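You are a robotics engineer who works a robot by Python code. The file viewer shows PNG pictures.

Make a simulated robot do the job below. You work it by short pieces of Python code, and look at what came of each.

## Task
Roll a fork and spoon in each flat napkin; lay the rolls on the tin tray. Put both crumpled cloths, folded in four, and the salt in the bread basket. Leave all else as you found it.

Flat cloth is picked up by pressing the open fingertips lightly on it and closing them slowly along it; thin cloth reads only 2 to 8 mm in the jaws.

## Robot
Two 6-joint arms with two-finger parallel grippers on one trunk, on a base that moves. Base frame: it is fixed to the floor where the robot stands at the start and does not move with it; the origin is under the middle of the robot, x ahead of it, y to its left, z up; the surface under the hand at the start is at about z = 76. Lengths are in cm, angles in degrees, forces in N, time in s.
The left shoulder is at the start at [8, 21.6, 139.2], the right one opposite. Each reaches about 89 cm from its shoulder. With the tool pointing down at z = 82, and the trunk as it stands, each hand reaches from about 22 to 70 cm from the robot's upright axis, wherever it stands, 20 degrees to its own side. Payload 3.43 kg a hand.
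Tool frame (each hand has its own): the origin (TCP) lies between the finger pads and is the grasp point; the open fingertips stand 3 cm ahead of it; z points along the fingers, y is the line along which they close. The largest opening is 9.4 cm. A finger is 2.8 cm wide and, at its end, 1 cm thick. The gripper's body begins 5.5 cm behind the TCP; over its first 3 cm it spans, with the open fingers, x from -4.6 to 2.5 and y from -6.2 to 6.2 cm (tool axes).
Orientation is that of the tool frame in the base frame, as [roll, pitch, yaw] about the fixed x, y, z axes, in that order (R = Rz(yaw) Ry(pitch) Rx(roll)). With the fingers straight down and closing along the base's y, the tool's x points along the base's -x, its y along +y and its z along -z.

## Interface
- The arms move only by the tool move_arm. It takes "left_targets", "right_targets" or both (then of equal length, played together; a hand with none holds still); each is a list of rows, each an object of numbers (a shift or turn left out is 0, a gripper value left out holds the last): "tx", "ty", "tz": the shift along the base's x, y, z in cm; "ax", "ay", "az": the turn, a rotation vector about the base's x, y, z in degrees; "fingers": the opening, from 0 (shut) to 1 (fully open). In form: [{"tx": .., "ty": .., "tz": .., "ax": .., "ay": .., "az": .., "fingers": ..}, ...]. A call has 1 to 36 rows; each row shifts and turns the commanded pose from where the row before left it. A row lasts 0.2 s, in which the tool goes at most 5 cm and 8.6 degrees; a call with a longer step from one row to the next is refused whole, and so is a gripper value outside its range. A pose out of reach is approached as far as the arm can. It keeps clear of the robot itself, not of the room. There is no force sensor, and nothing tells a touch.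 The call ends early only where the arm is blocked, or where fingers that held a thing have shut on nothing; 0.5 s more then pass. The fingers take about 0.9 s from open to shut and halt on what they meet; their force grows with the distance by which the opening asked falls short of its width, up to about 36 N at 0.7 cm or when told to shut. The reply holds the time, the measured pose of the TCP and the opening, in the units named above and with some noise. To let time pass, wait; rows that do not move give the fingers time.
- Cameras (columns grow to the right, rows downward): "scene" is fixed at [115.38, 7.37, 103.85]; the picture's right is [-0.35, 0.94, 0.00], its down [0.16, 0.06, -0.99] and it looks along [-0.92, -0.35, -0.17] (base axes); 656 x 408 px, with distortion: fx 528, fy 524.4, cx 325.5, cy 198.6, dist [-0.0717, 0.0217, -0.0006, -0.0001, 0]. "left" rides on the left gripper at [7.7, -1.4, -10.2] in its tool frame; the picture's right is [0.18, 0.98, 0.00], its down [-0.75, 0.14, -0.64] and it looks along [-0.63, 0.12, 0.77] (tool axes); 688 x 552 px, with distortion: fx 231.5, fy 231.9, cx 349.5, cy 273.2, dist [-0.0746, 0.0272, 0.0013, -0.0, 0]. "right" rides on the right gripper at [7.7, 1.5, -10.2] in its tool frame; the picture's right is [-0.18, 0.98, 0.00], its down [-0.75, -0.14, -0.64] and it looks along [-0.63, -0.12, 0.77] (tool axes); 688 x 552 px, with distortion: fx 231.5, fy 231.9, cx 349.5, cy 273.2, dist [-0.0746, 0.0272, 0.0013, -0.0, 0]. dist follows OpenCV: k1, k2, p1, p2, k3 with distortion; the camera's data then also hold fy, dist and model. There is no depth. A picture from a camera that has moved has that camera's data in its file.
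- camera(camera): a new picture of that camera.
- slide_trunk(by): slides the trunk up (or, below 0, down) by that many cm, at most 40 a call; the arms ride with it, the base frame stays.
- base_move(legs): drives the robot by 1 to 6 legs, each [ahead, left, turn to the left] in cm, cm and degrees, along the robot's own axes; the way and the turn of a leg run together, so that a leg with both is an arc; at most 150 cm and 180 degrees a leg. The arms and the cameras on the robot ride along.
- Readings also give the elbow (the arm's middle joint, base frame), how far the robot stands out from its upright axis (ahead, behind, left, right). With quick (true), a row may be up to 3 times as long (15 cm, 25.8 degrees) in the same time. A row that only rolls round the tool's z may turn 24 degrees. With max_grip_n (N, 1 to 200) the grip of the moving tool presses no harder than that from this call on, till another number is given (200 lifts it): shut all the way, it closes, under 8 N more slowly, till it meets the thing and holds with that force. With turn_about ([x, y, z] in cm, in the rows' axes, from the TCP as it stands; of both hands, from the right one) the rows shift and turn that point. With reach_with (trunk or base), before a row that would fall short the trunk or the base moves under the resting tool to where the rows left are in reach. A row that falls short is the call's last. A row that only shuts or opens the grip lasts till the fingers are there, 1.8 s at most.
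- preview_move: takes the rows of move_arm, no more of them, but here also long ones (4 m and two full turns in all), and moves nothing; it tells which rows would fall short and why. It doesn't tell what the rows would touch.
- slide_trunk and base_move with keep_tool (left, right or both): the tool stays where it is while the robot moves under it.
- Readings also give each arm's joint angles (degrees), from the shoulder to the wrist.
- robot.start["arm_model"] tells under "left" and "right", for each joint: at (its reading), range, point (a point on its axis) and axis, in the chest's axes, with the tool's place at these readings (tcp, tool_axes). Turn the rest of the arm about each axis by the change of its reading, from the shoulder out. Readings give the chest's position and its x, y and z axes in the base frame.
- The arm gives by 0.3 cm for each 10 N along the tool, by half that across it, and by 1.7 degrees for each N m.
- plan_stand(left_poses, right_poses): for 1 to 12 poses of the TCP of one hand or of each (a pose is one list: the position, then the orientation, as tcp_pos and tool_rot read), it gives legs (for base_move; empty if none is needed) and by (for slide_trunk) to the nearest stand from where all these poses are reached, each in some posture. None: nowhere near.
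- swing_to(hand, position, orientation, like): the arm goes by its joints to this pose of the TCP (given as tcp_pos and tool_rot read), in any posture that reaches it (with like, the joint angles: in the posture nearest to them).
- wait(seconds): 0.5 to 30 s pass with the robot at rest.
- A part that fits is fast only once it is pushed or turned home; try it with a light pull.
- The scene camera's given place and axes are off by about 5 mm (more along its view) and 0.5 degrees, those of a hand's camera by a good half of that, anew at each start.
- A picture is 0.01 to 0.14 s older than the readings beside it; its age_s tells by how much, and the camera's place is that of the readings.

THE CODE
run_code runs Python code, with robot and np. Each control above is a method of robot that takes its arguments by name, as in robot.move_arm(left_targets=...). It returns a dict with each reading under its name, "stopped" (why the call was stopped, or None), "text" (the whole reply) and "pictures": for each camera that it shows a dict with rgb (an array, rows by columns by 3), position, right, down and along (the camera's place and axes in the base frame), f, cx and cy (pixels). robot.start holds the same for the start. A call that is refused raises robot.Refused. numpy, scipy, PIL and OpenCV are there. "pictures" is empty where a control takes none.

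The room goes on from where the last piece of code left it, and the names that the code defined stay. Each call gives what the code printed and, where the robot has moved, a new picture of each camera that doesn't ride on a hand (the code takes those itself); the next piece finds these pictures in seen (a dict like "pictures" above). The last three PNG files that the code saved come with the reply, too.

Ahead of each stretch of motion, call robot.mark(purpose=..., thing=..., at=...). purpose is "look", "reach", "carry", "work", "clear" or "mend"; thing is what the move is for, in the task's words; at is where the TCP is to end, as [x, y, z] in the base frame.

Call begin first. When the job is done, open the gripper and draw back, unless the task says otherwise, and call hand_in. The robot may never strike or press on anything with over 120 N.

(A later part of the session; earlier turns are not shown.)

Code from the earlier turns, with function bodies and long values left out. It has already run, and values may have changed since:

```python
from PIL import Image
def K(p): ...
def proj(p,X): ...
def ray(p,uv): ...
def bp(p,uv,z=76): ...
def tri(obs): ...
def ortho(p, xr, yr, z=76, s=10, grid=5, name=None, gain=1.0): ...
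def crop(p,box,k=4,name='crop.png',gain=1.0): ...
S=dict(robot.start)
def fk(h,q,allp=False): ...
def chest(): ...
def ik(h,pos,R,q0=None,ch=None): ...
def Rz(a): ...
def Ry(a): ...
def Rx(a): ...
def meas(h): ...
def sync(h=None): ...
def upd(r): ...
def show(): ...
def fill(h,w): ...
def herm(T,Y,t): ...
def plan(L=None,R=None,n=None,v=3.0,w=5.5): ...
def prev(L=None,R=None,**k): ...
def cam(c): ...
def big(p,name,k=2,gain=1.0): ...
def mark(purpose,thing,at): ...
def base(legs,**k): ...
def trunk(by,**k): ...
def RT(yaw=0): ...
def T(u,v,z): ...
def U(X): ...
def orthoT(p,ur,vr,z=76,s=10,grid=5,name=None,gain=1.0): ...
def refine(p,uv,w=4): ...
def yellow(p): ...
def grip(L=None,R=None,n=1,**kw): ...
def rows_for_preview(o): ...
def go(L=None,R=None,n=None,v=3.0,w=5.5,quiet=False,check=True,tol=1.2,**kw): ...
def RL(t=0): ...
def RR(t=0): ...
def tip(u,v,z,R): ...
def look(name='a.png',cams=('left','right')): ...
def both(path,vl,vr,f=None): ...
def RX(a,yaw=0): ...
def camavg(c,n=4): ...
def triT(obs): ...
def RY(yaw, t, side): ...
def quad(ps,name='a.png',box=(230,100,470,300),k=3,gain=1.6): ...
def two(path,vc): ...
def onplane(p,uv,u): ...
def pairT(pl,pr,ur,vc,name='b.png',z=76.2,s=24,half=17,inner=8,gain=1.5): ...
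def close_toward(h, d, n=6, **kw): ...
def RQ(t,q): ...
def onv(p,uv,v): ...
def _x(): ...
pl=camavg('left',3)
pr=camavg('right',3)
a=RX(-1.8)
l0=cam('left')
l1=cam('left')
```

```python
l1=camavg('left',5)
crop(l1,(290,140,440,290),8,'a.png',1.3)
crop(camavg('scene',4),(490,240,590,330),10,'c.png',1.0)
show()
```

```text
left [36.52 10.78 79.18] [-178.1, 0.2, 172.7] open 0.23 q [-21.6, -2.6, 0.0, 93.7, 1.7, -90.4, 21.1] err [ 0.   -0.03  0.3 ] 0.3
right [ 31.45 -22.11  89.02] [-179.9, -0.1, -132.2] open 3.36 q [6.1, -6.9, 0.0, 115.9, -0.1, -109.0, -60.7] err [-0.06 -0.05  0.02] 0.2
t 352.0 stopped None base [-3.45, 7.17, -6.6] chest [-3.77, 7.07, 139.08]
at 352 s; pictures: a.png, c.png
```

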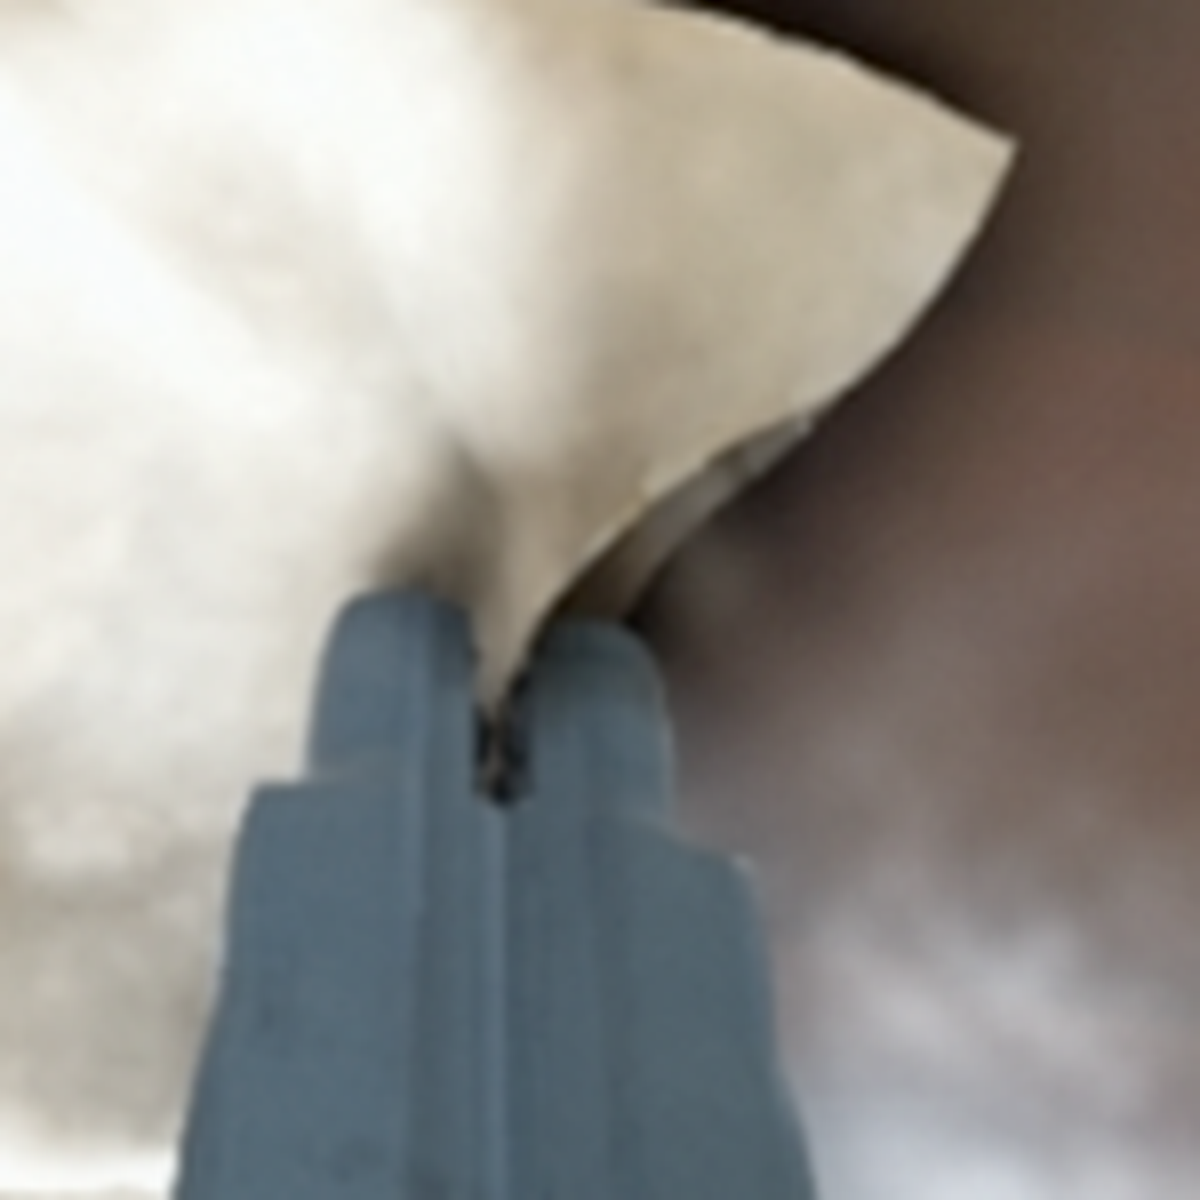

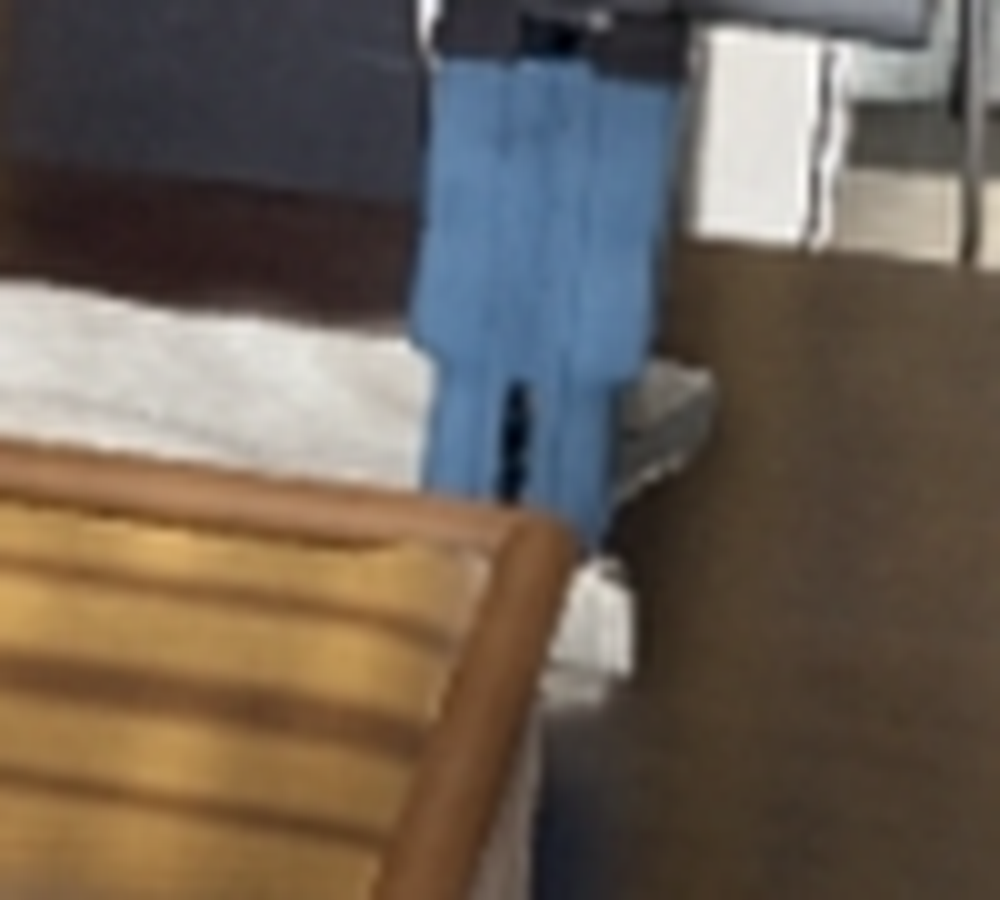

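```python
mark('work','white cloth',T(34.9,-6,80.5))
go(L=[tip(34.9,14.4,78.6,RX(0))],n=[3])
l1=camavg('left',3)
crop(l1,(250,110,470,310),5,'a.png',1.1)
crop(camavg('scene',4),(480,230,590,330),9,'c.png',1.0)
```

```text
left [36.33 10.01 81.58] [179.9, 0.1, 172.7] open 0.21 q [-24.0, -2.1, 0.0, 97.6, -0.1, -95.5, 23.5] err [-0.08  0.03 -0.02] 0.2
right [ 31.51 -22.1   89.02] [-180.0, -0.1, -132.2] open 3.36 q [6.1, -6.9, 0.0, 115.9, -0.1, -109.1, -60.7] err [-0.   -0.04  0.02] 0.1
t 353.0 stopped None base [-3.45, 7.17, -6.6] chest [-3.68, 7.09, 139.08]
at 353 s; pictures: scene, a.png, c.png
```

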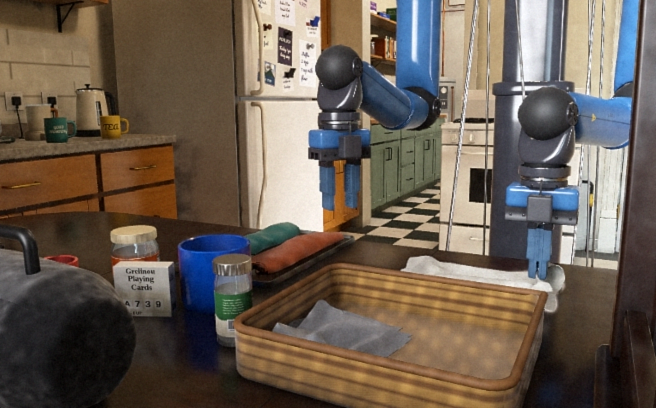

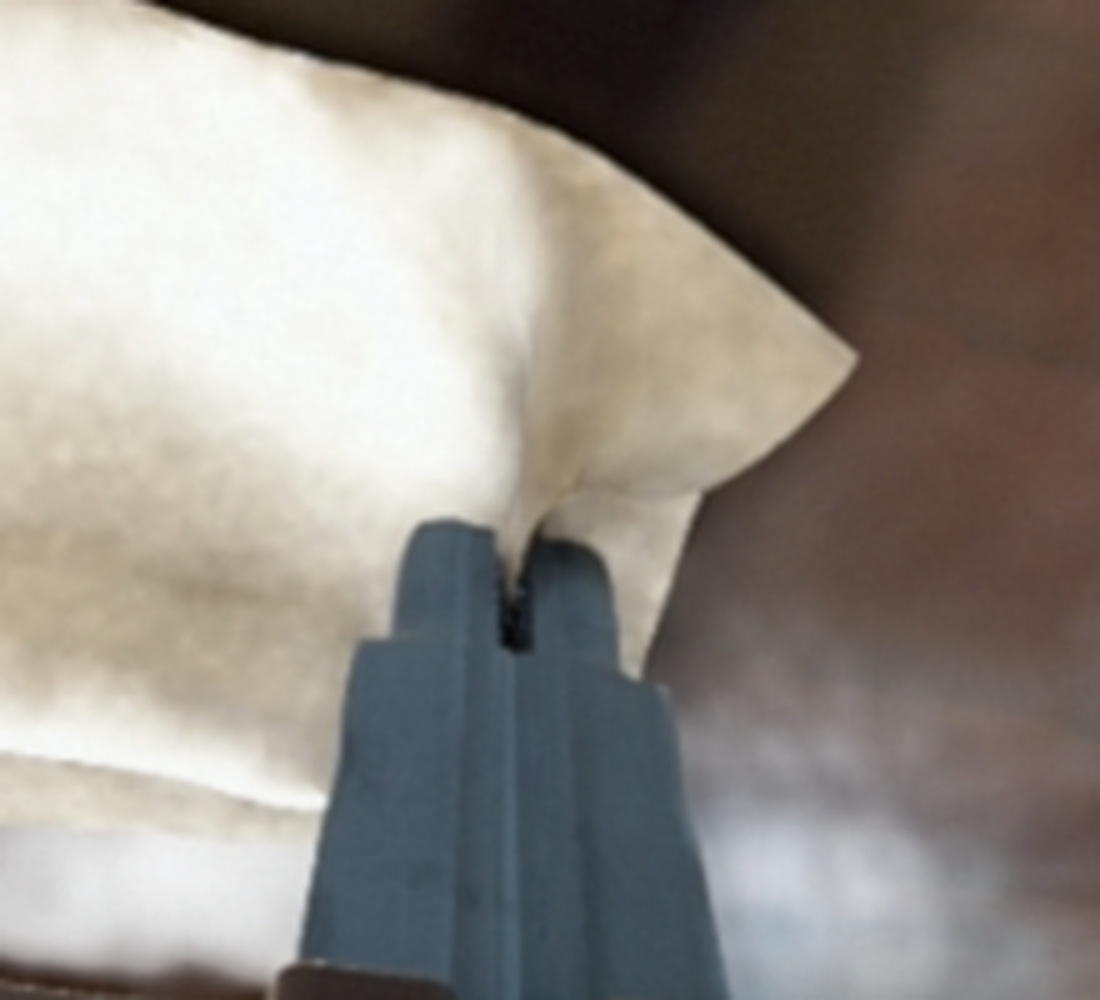

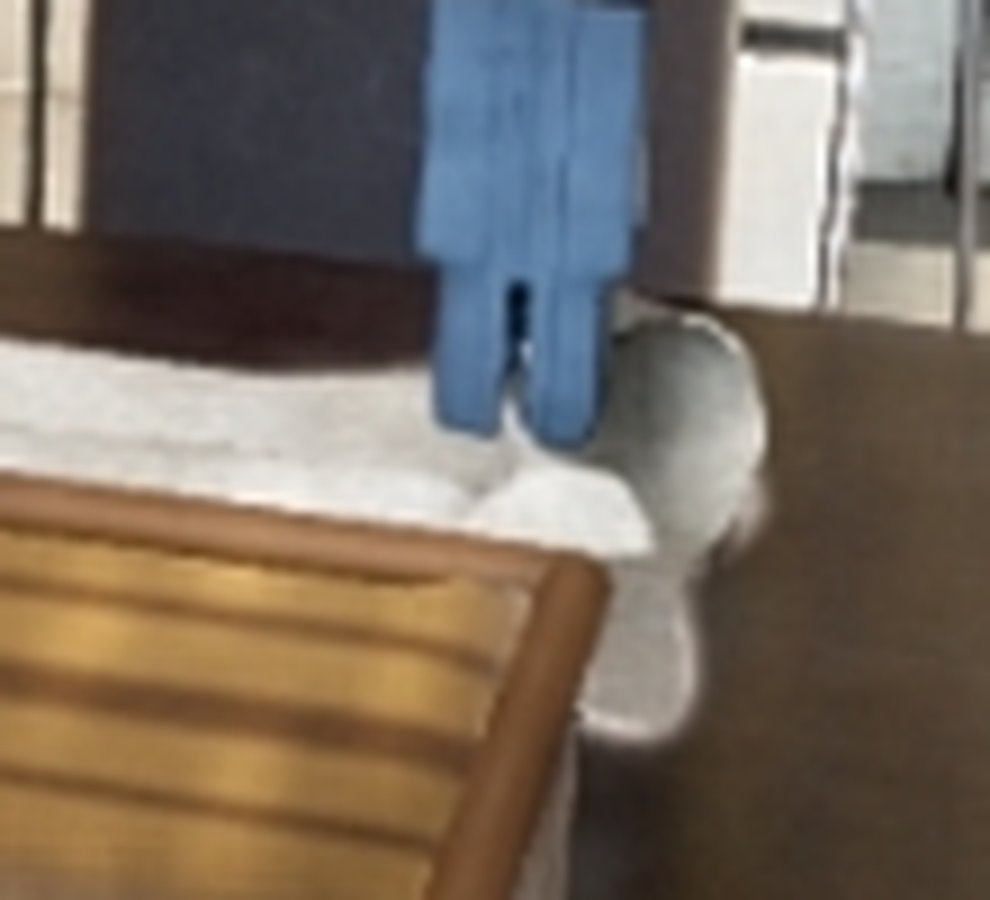

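```python
print(U(bp(l1,[(389.5,208.5),(378.5,245.5)],76.1)))
vb=float(U(bp(l1,[(389.5,208.5),(378.5,245.5)],76.1))[:,1].mean())
mark('mend','white cloth',T(34.9,vb-1.9,79.6))
go(L=[tip(34.9,vb-1.2,76.7,RX(-1))],n=[3],quiet=True)
go(L=[tip(34.9,vb-1.2,76.7,RX(-1.2))+(1.6,),tip(34.9,vb-1.85,76.8,RX(-2.5))+(4.3,)],n=[1,3])
l1=camavg('left',3)
crop(l1,(250,110,470,310),5,'a.png',0.9)
orthoT(l1,(26,44),(8,22),z=76.15,s=50,grid=1,name='b.png',gain=0.9)
```

```text
[[33.46 17.07 76.1 ]
 [36.67 17.1  76.1 ]]
left [36.48 10.97 79.83] [-177.3, -0.1, 172.8] open 4.33 q [-21.0, -3.0, 0.0, 95.4, 2.5, -91.5, 20.6] err [-0.05  0.04  0.03] 0.2
right [ 31.51 -22.1   89.  ] [-180.0, -0.1, -132.2] open 3.36 q [6.1, -6.9, 0.0, 115.9, -0.1, -109.1, -60.7] err [-0.   -0.04  0.  ] 0.1
t 355.2 stopped None base [-3.45, 7.17, -6.6] chest [-3.67, 7.09, 139.08]
at 355 s; pictures: scene, a.png, b.png
```

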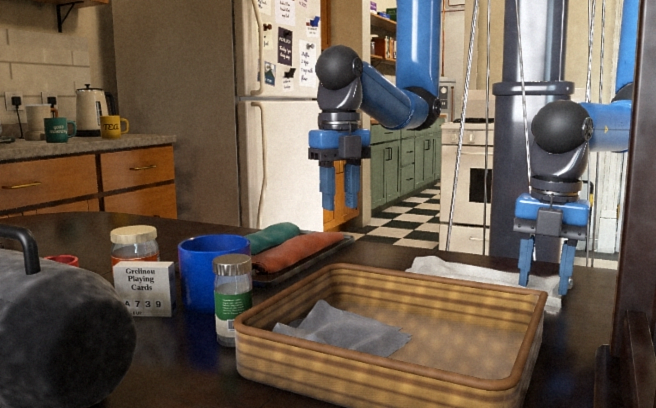

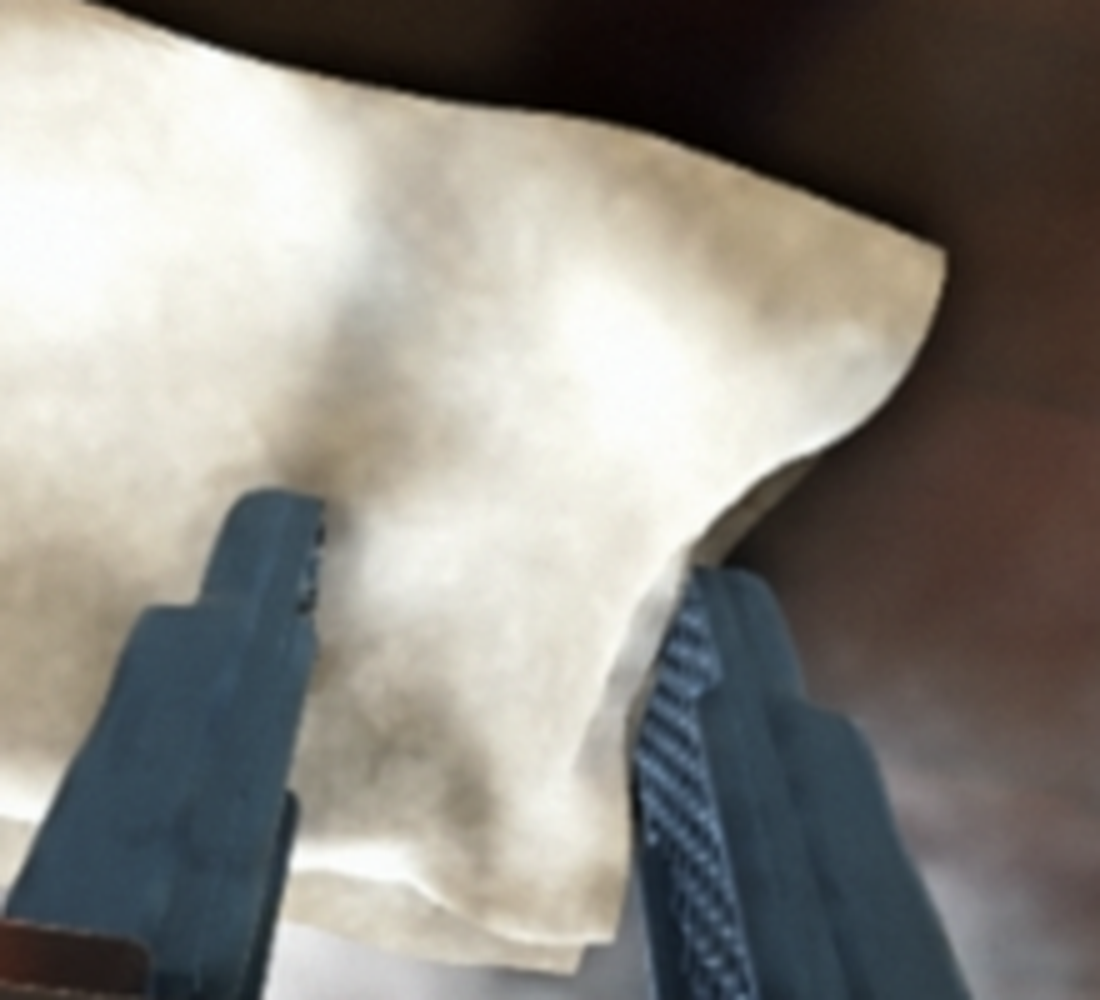

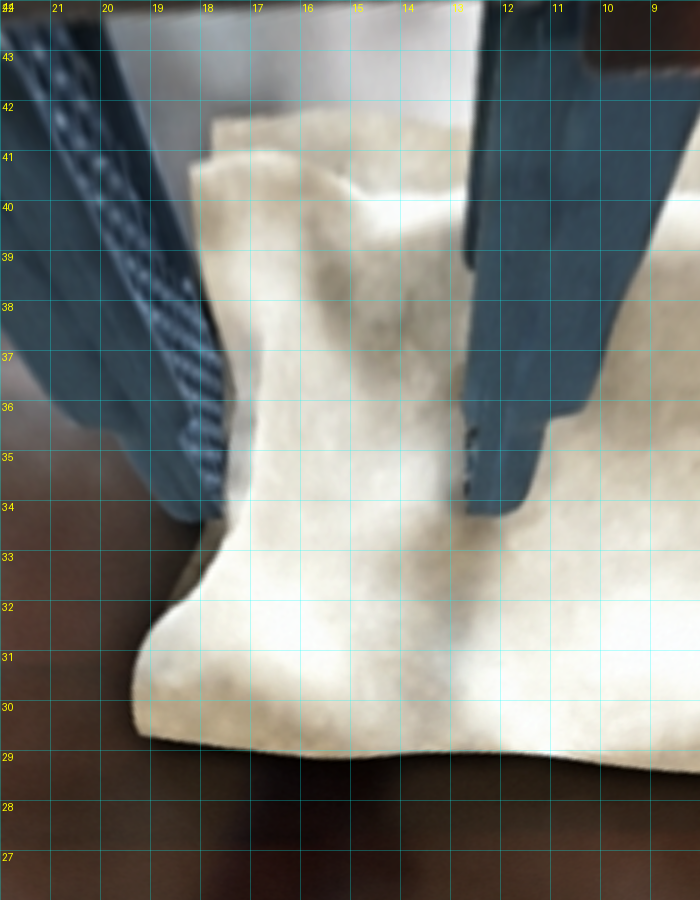

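```python
go(L=[tip(34.9,16.15,76.6,RX(-2.5)),tip(34.9,16.2,75.85,RX(-2.5))],n=[2,2],quiet=True)
l0=cam('left')
go(L=[tip(34.9,15.85,75.85,RX(-3.2))+(3.4,),tip(34.9,15.5,75.83,RX(-4.2))+(2.5,),tip(34.9,15.15,75.8,RX(-5.5))+(1.6,),tip(34.9,14.85,75.8,RX(-7))+(0,)],n=[1,1,1,1],max_grip_n=25,quiet=True)
print(S['left_opening']); 
if S['left_opening']>0.9: grip(L=0)
show()
l1=camavg('left',3)
Image.fromarray(np.hstack([crop(p,(270,120,450,300),4,'a.png',0.9) for p in(l0,l1)])).save('a.png')
crop(camavg('scene',4),(480,230,590,330),9,'c.png',1.0)
```

```text
1.43
grip 0.27 3.36 None
left [36.43 10.99 79.14] [-173.3, 0.0, 172.7] open 0.27 q [-18.7, -3.6, 0.0, 94.5, 6.3, -88.9, 18.2] err [-0.08  0.2   0.36] 0.4
right [ 31.45 -22.04  89.05] [-179.9, -0.1, -132.2] open 3.36 q [6.1, -6.9, 0.0, 115.9, -0.1, -109.1, -60.7] err [-0.06  0.02  0.05] 0.2
t 358.3 stopped None base [-3.45, 7.17, -6.6] chest [-3.77, 7.19, 139.08]
at 358 s; pictures: scene, a.png, c.png
```

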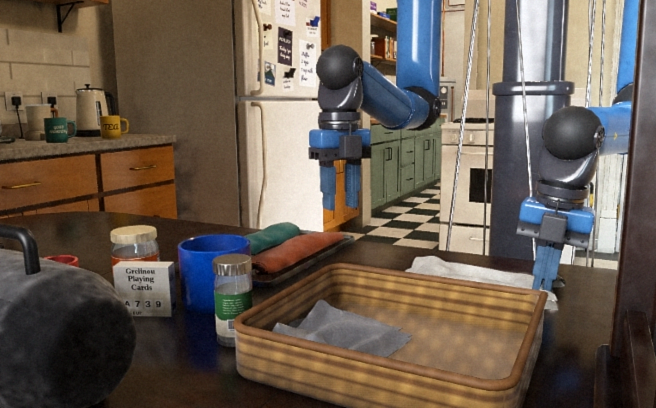

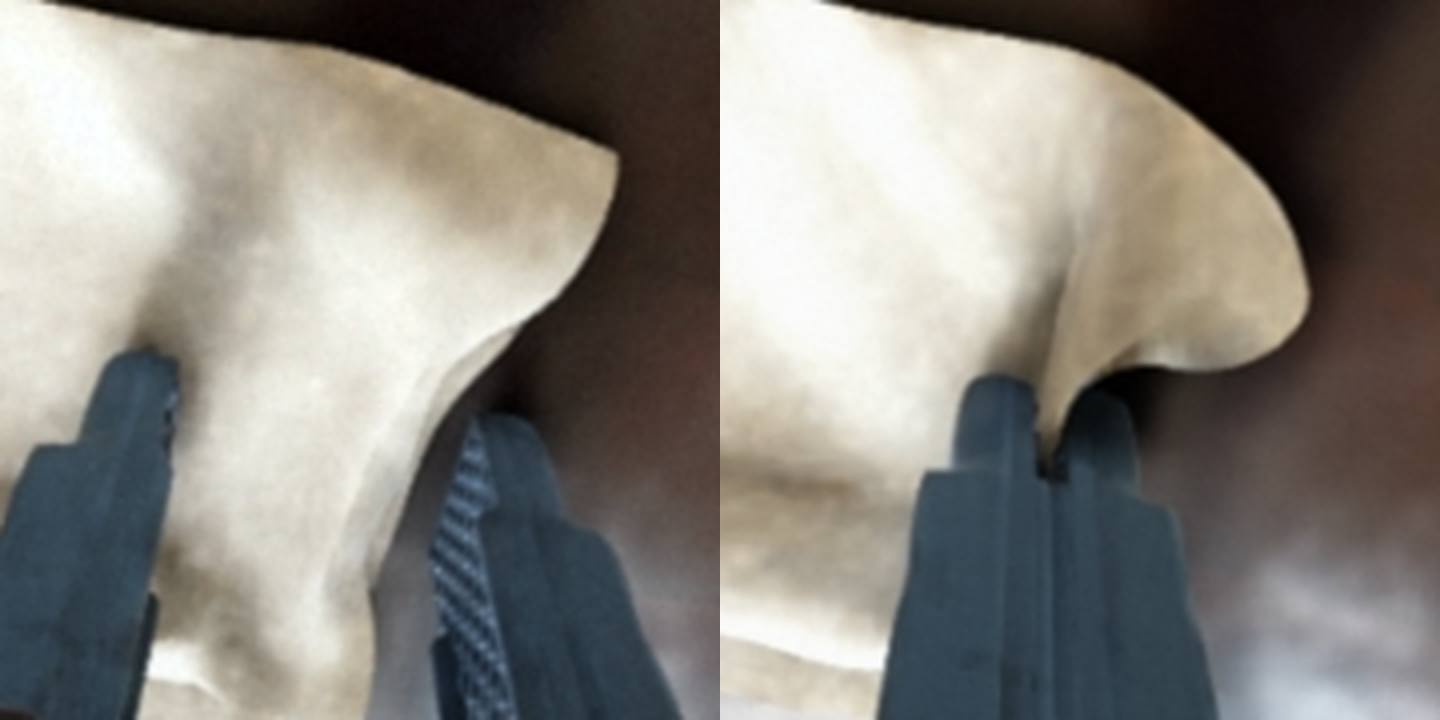

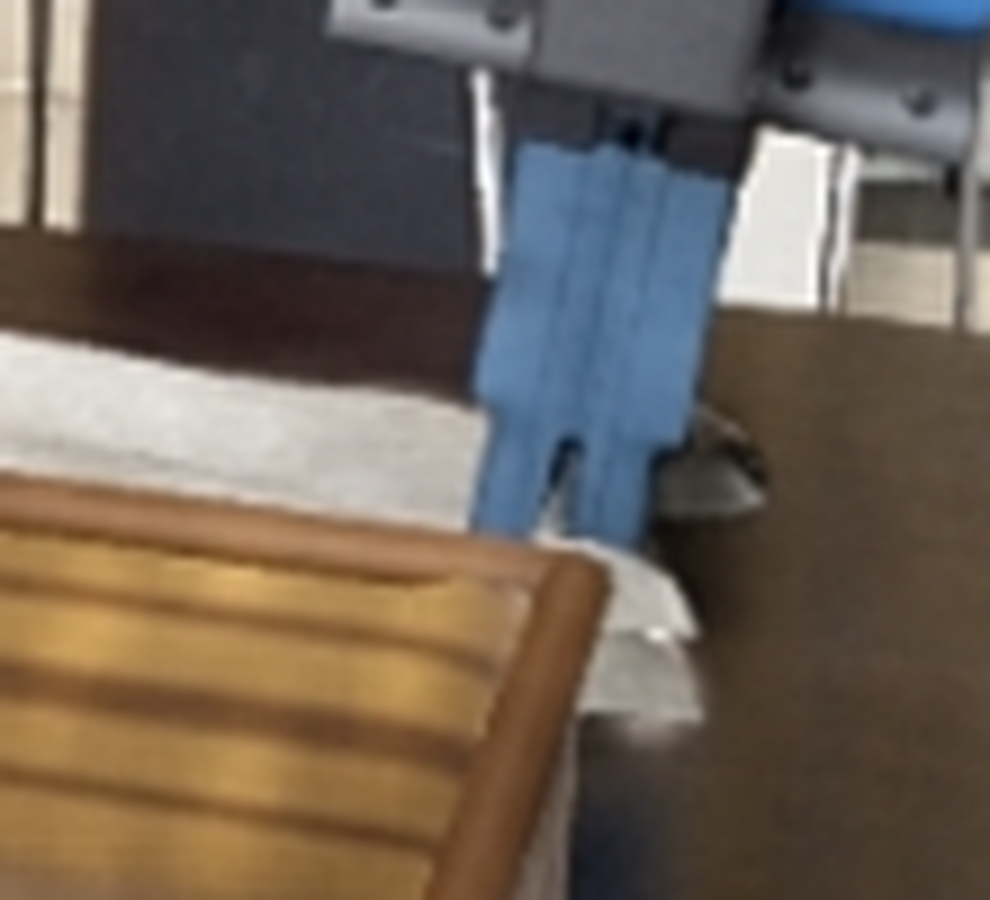

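```python
mark('work','white cloth',T(34.9,-5,80.5))
go(L=[tip(34.9,13.8,79.5,RX(-1))],n=[3])
l1=camavg('left',3)
crop(l1,(250,110,470,310),5,'a.png',1.1)
crop(camavg('scene',4),(480,230,590,330),9,'c.png',1.0)
```

```text
left [36.31  9.4  82.55] [-179.1, 0.1, 172.9] open 0.29 q [-24.4, -1.9, 0.0, 99.2, 0.8, -96.7, 24.1] err [-0.03 -0.03  0.05] 0.1
right [ 31.53 -22.11  89.  ] [-180.0, -0.1, -132.2] open 3.36 q [6.1, -6.9, 0.0, 115.9, -0.1, -109.1, -60.7] err [ 0.02 -0.05  0.  ] 0.1
t 359.4 stopped None base [-3.45, 7.17, -6.6] chest [-3.65, 7.07, 139.08]
at 359 s; pictures: scene, a.png, c.png
```

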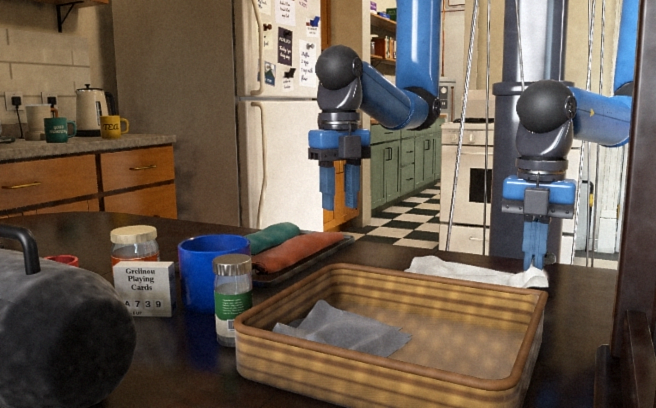

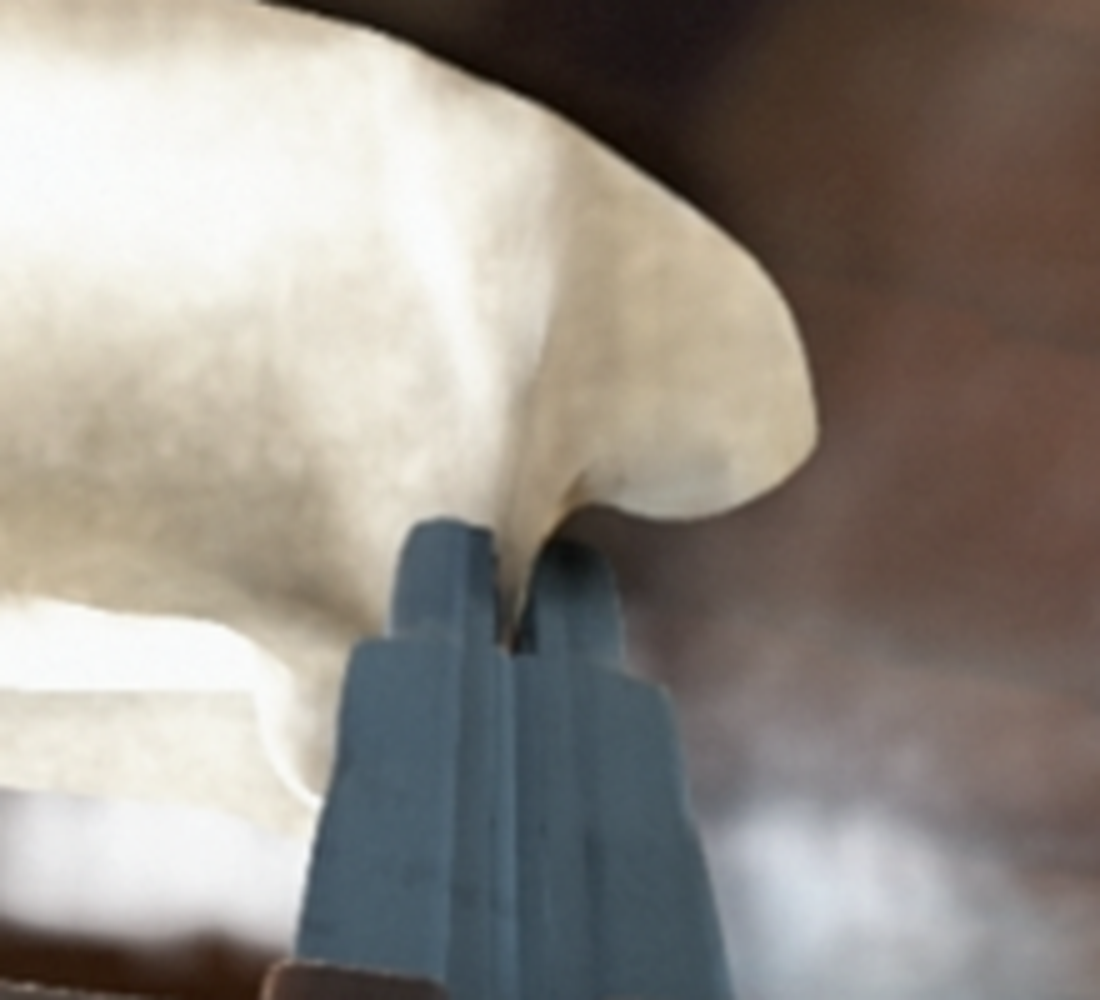

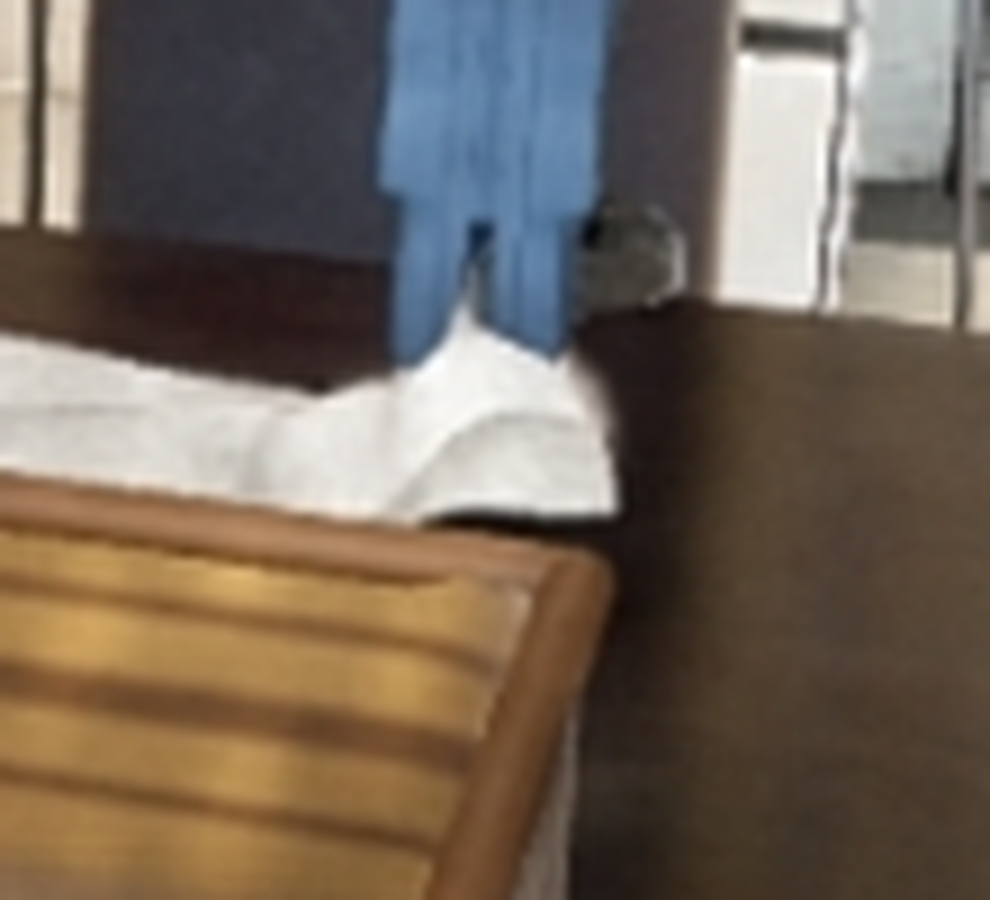

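```python
vw=8.7
Lp=[tip(35.3,9.5,86,RQ(-2,-10)),tip(38,5,94,RQ(-12,-42)),tip(42,5.5,102,RQ(-27,-78)),tip(45,vw,107.5,RL(-36))]
Rp=[(T(36,-18,90.5),RQ(-3,45),4),(T(41,-17.5,93),RQ(-12,25),5),(T(46,-16.5,95.5),RQ(-20,7),6),(T(49,-16,96),RQ(-25,0),6.5)]
prev(L=Lp,R=Rp,n=[3,5,5,4],w=8)
q=None
for u,z,t in [(45,107.5,-36),(45,107.5,-28),(57,107.5,-36),(57,107.5,-25),(57,107.5,-15),(57,100,-25),(57,100,-10),(65,93,-28),(72,86,-29),(72,86,-33),(72,86,-37),(66,86.5,-29),(59.5,79,-26)]:
    P_,R_=tip(u,vw,z,RL(t)); print(u,z,t,ik('left',P_,R_,q0=[-25,20,0,100,-10,-95,-70]))
```

```text
18 rows: every row is in reach
45 107.5 -36 (array([ -35.,   12.,    0.,  129.,  -21., -109.,  -67.]), 0.0)
45 107.5 -28 (array([ -33.,   16.,    0.,  125.,  -16., -115.,  -68.]), 0.74)
57 107.5 -36 (array([-26.,  25.,   0., 108., -15., -99., -71.]), 0.0)
57 107.5 -25 (array([ -24.,   31.,    0.,  101.,  -10., -109.,  -71.]), 0.0)
57 107.5 -15 (array([ -23.,   37.,    0.,   93.,   -6., -115.,  -71.]), 0.59)
57 100 -25 (array([-24.,  25.,   0.,  96., -10., -98., -69.]), 0.0)
57 100 -10 (array([ -22.,   34.,    0.,   84.,   -4., -109.,  -70.]), 0.0)
65 93 -28 (array([-21.,  32.,   0.,  70., -10., -76., -69.]), 0.0)
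72 86 -29 (array([-19.,  56.,   0.,  12., -14., -41., -63.]), 0.28)
72 86 -33 (array([-20.,  49.,   0.,  26., -15., -44., -63.]), 0.0)
72 86 -37 (array([-20.,  44.,   0.,  33., -17., -43., -61.]), 0.0)
66 86.5 -29 (array([-21.,  34.,   0.,  56., -11., -63., -66.]), 0.0)
59.5 79 -26 (array([-23.,  25.,   0.,  57., -12., -59., -63.]), 0.0)
at 359 s; pictures: scene
```

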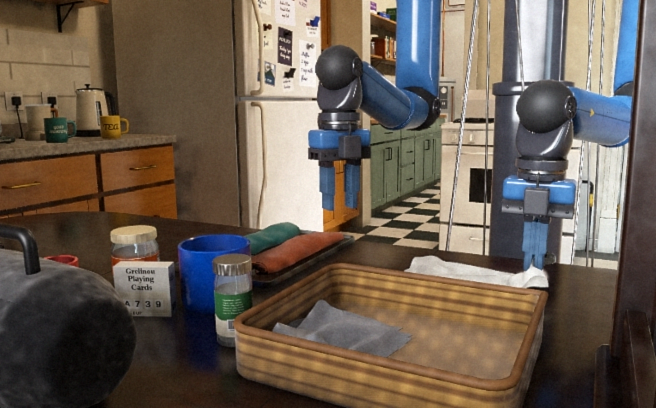

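```python
mark('carry','white cloth',T(59,vw,82))
go(L=Lp,R=Rp,n=[3,5,5,5],w=8)
pl=camavg('left',2);pr=camavg('right',2);ps=camavg('scene',2)
Image.fromarray(np.hstack([pl['rgb'],pr['rgb']])).save('a.png')
crop(ps,(400,40,656,330),4,'c.png',1.0)
```

```text
left [ 43.93   3.29 109.95] [144.1, 0.1, 83.1] open 0.29 q [-35.4, 11.7, 0.0, 128.9, -20.9, -108.8, -67.2] err [-0.05  0.    0.02] 0.2
right [ 46.65 -21.99  95.98] [-180.0, 24.6, 173.1] open 6.55 q [2.1, 5.2, 0.0, 112.2, 0.8, -92.7, -1.8] err [ 0.   -0.06 -0.02] 0.4
t 363.8 stopped None base [-3.45, 7.17, -6.6] chest [-3.68, 7.08, 139.08]
at 364 s; pictures: scene, a.png, c.png
```

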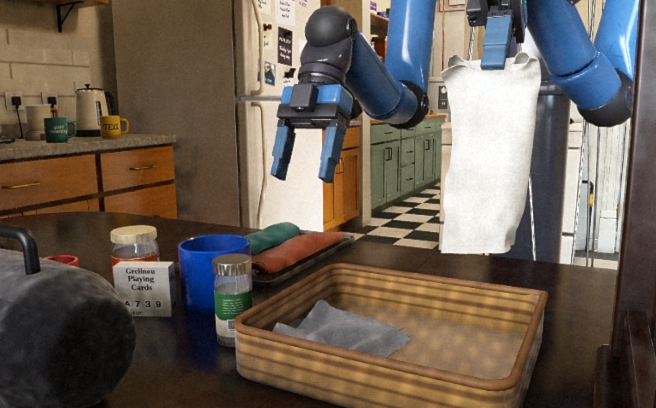

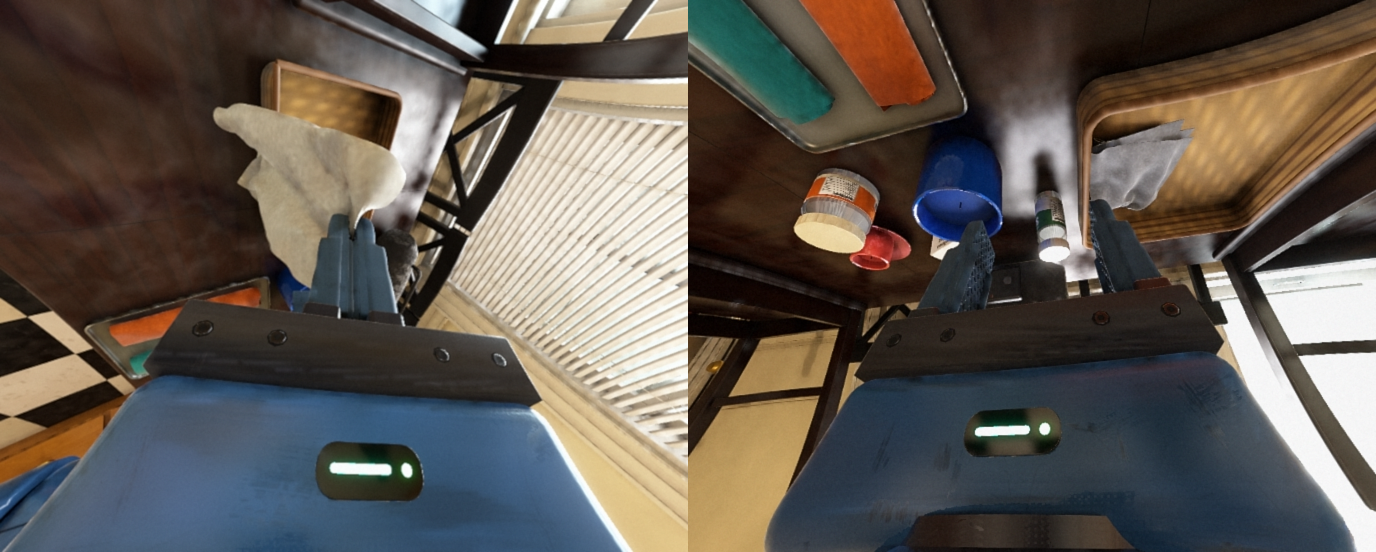

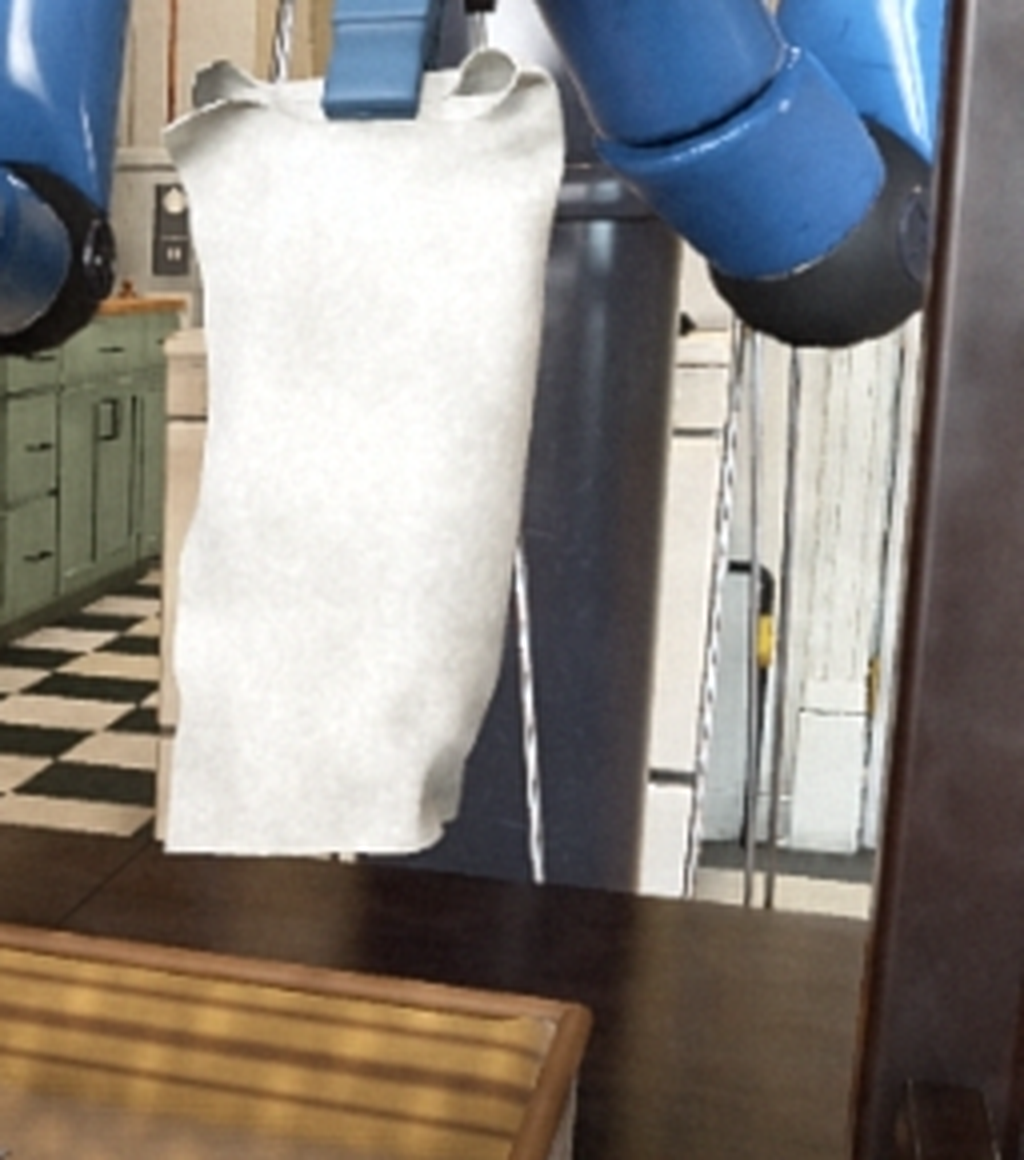

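```python
print(triT([(ps,(441.3,253)),(pl,(238,183))]),triT([(ps,(440,249)),(pl,(238,183))]))
print(triT([(ps,(514,244)),(pl,(216,111))]),triT([(ps,(509,252)),(pl,(232,104))]))
for uv in [(441.3,253),(509,252),(541,60),(441,72),(493,69)]: print(uv,onplane(ps,uv,44.5))
crop(pl,(190,40,430,300),4,'a.png',1.3)
orthoT(pr,(46,78),(-22,22),z=76.9,s=24,grid=2,name='b.png',gain=1.5)
crop(camavg('right',6),(330,170,400,280),10,'c.png',1.6)
```

```text
(array([43.93,  3.21, 83.92]), [array([0.9, 0.4]), array([0.3, 1. ])]) (array([43.86,  3.19, 84.39]), [array([2.2, 1.1]), array([0.8, 2.5])])
(array([41.91, 12.18, 85.92]), [array([-1.6, -0.4]), array([-0.6, -2.5])]) (array([43.83, 12.38, 85.19]), [array([2.4, 0.5]), array([0.7, 3.2])])
(441.3, 253) [44.5  3.3 84.1]
(509, 252) [44.5 12.2 85.3]
(541, 60) [ 44.5  14.7 109.6]
(441, 72) [ 44.5   2.4 108.5]
(493, 69) [ 44.5   9.  108.7]
at 364 s; pictures: a.png, b.png, c.png
```

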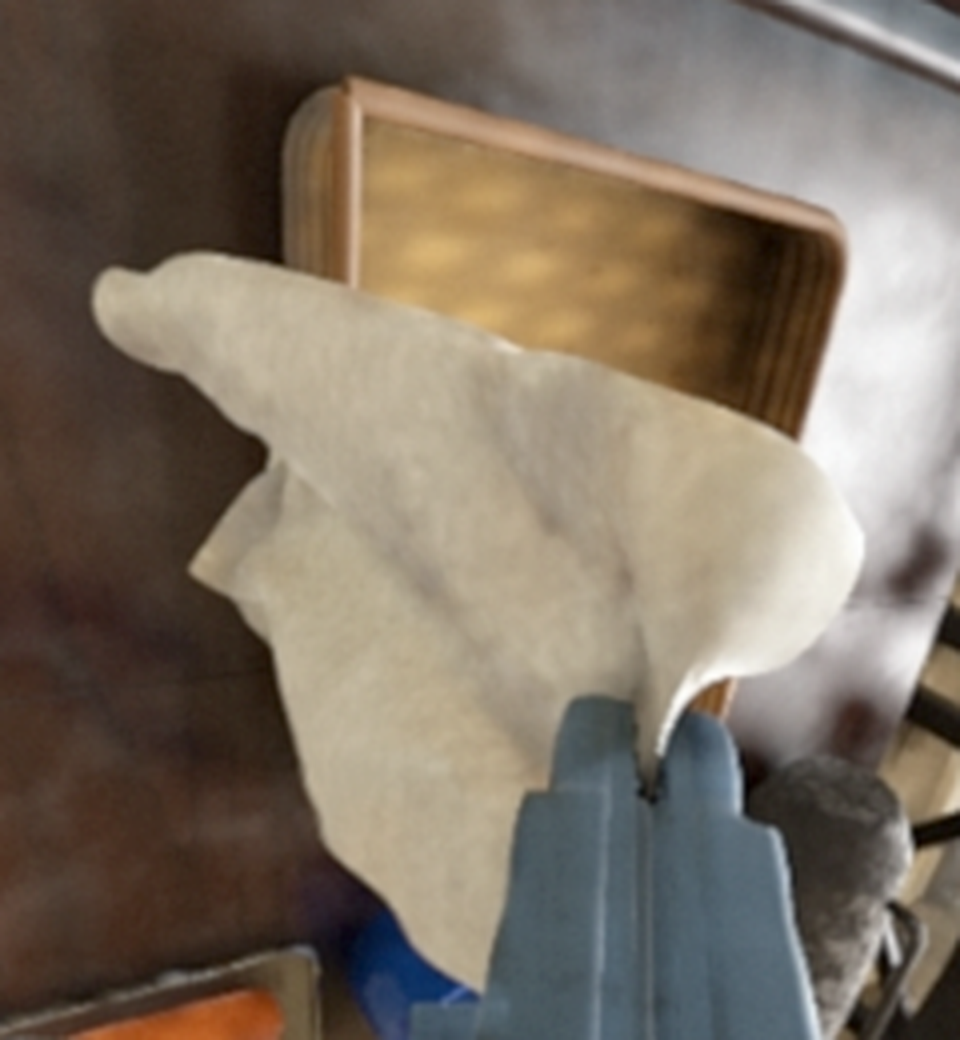

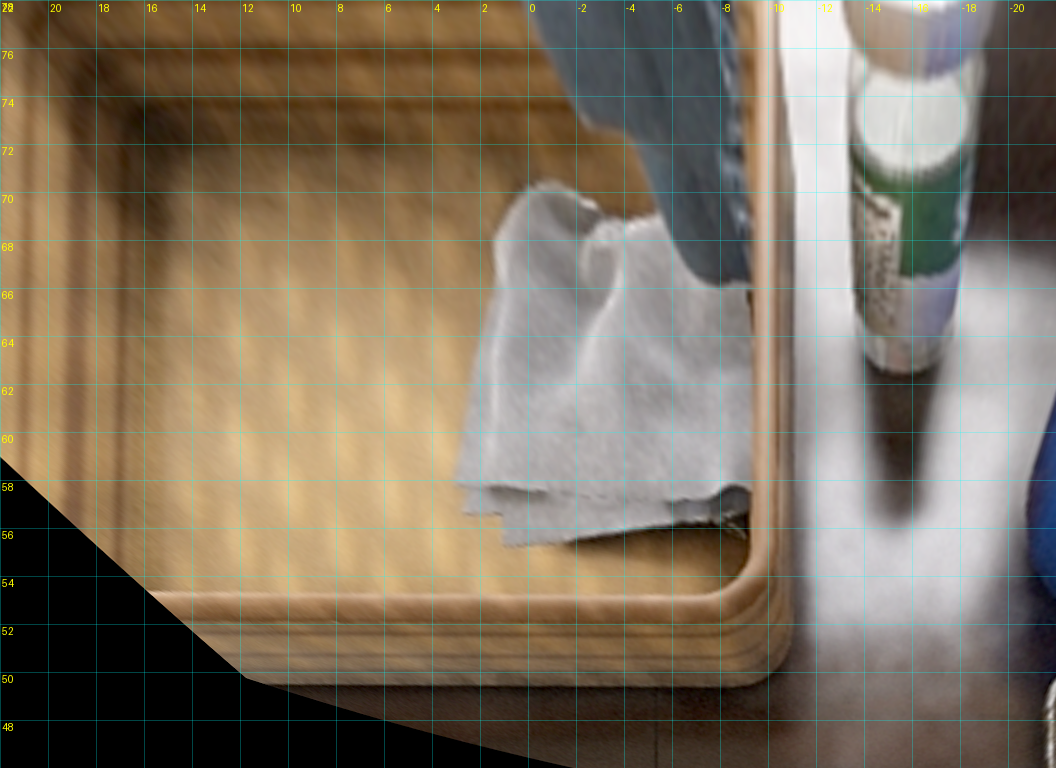

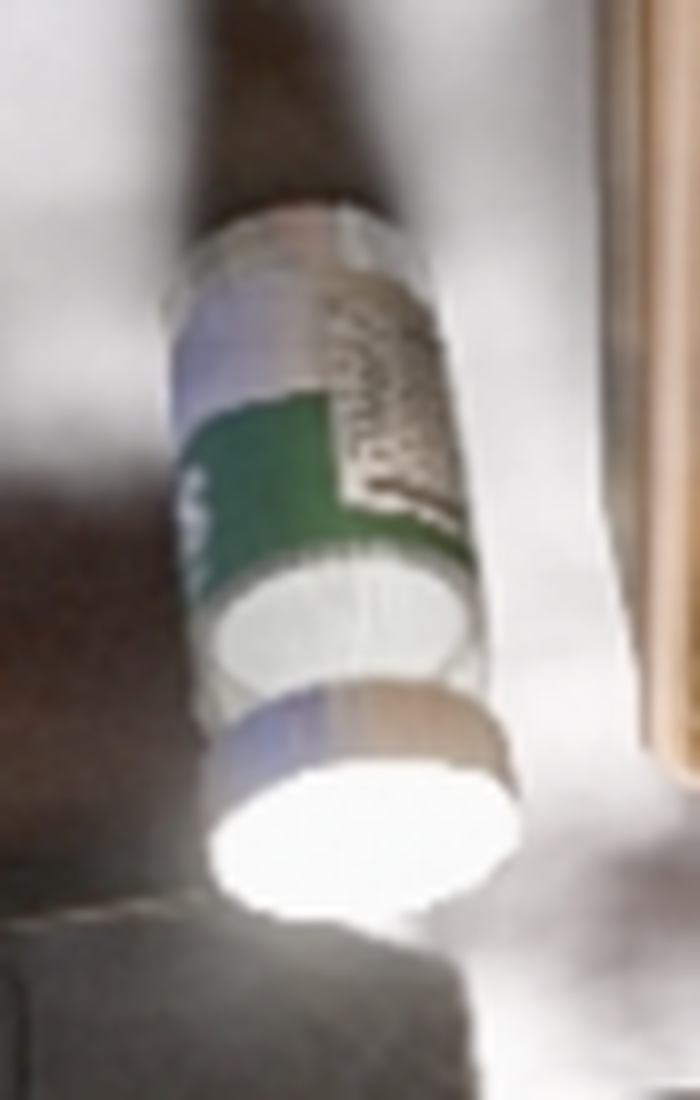

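```python
vw=8.9
go(L=[tip(50,vw,108.6,RL(-35)),tip(57,vw,108.2,RL(-33)),tip(58.3,vw,103,RL(-31))],n=[3,4,4],quiet=True)
pa=cam('right'); la=cam('left')
go(L=[tip(61.3,vw,100,RL(-31)),tip(67,vw,94.5,RL(-32))],n=[3,4])
pr=camavg('right',2); pl=camavg('left',2)
Image.fromarray(np.hstack([crop(p,(380,0,688,280),2,'a.png',1.4) for p in(pa,pr)])).save('a.png')
Image.fromarray(np.hstack([crop(p,(160,60,460,320),2,'b.png',1.4) for p in(la,pl)])).save('b.png')
crop(camavg('scene',2),(300,130,620,408),4,'c.png',1.0)
```

```text
left [65.98  0.79 97.06] [148.0, 0.1, 82.8] open 0.29 q [-20.9, 33.1, 0.0, 70.2, -11.1, -73.2, -69.1] err [-0.03  0.04  0.02] 0.1
right [ 46.64 -21.98  95.98] [-180.0, 24.6, 173.1] open 6.55 q [2.1, 5.2, 0.0, 112.2, 0.8, -92.7, -1.8] err [-0.01 -0.05 -0.02] 0.4
t 368.9 stopped None base [-3.45, 7.17, -6.6] chest [-3.67, 7.09, 139.08]
at 369 s; pictures: scene, a.png, b.png, c.png
```

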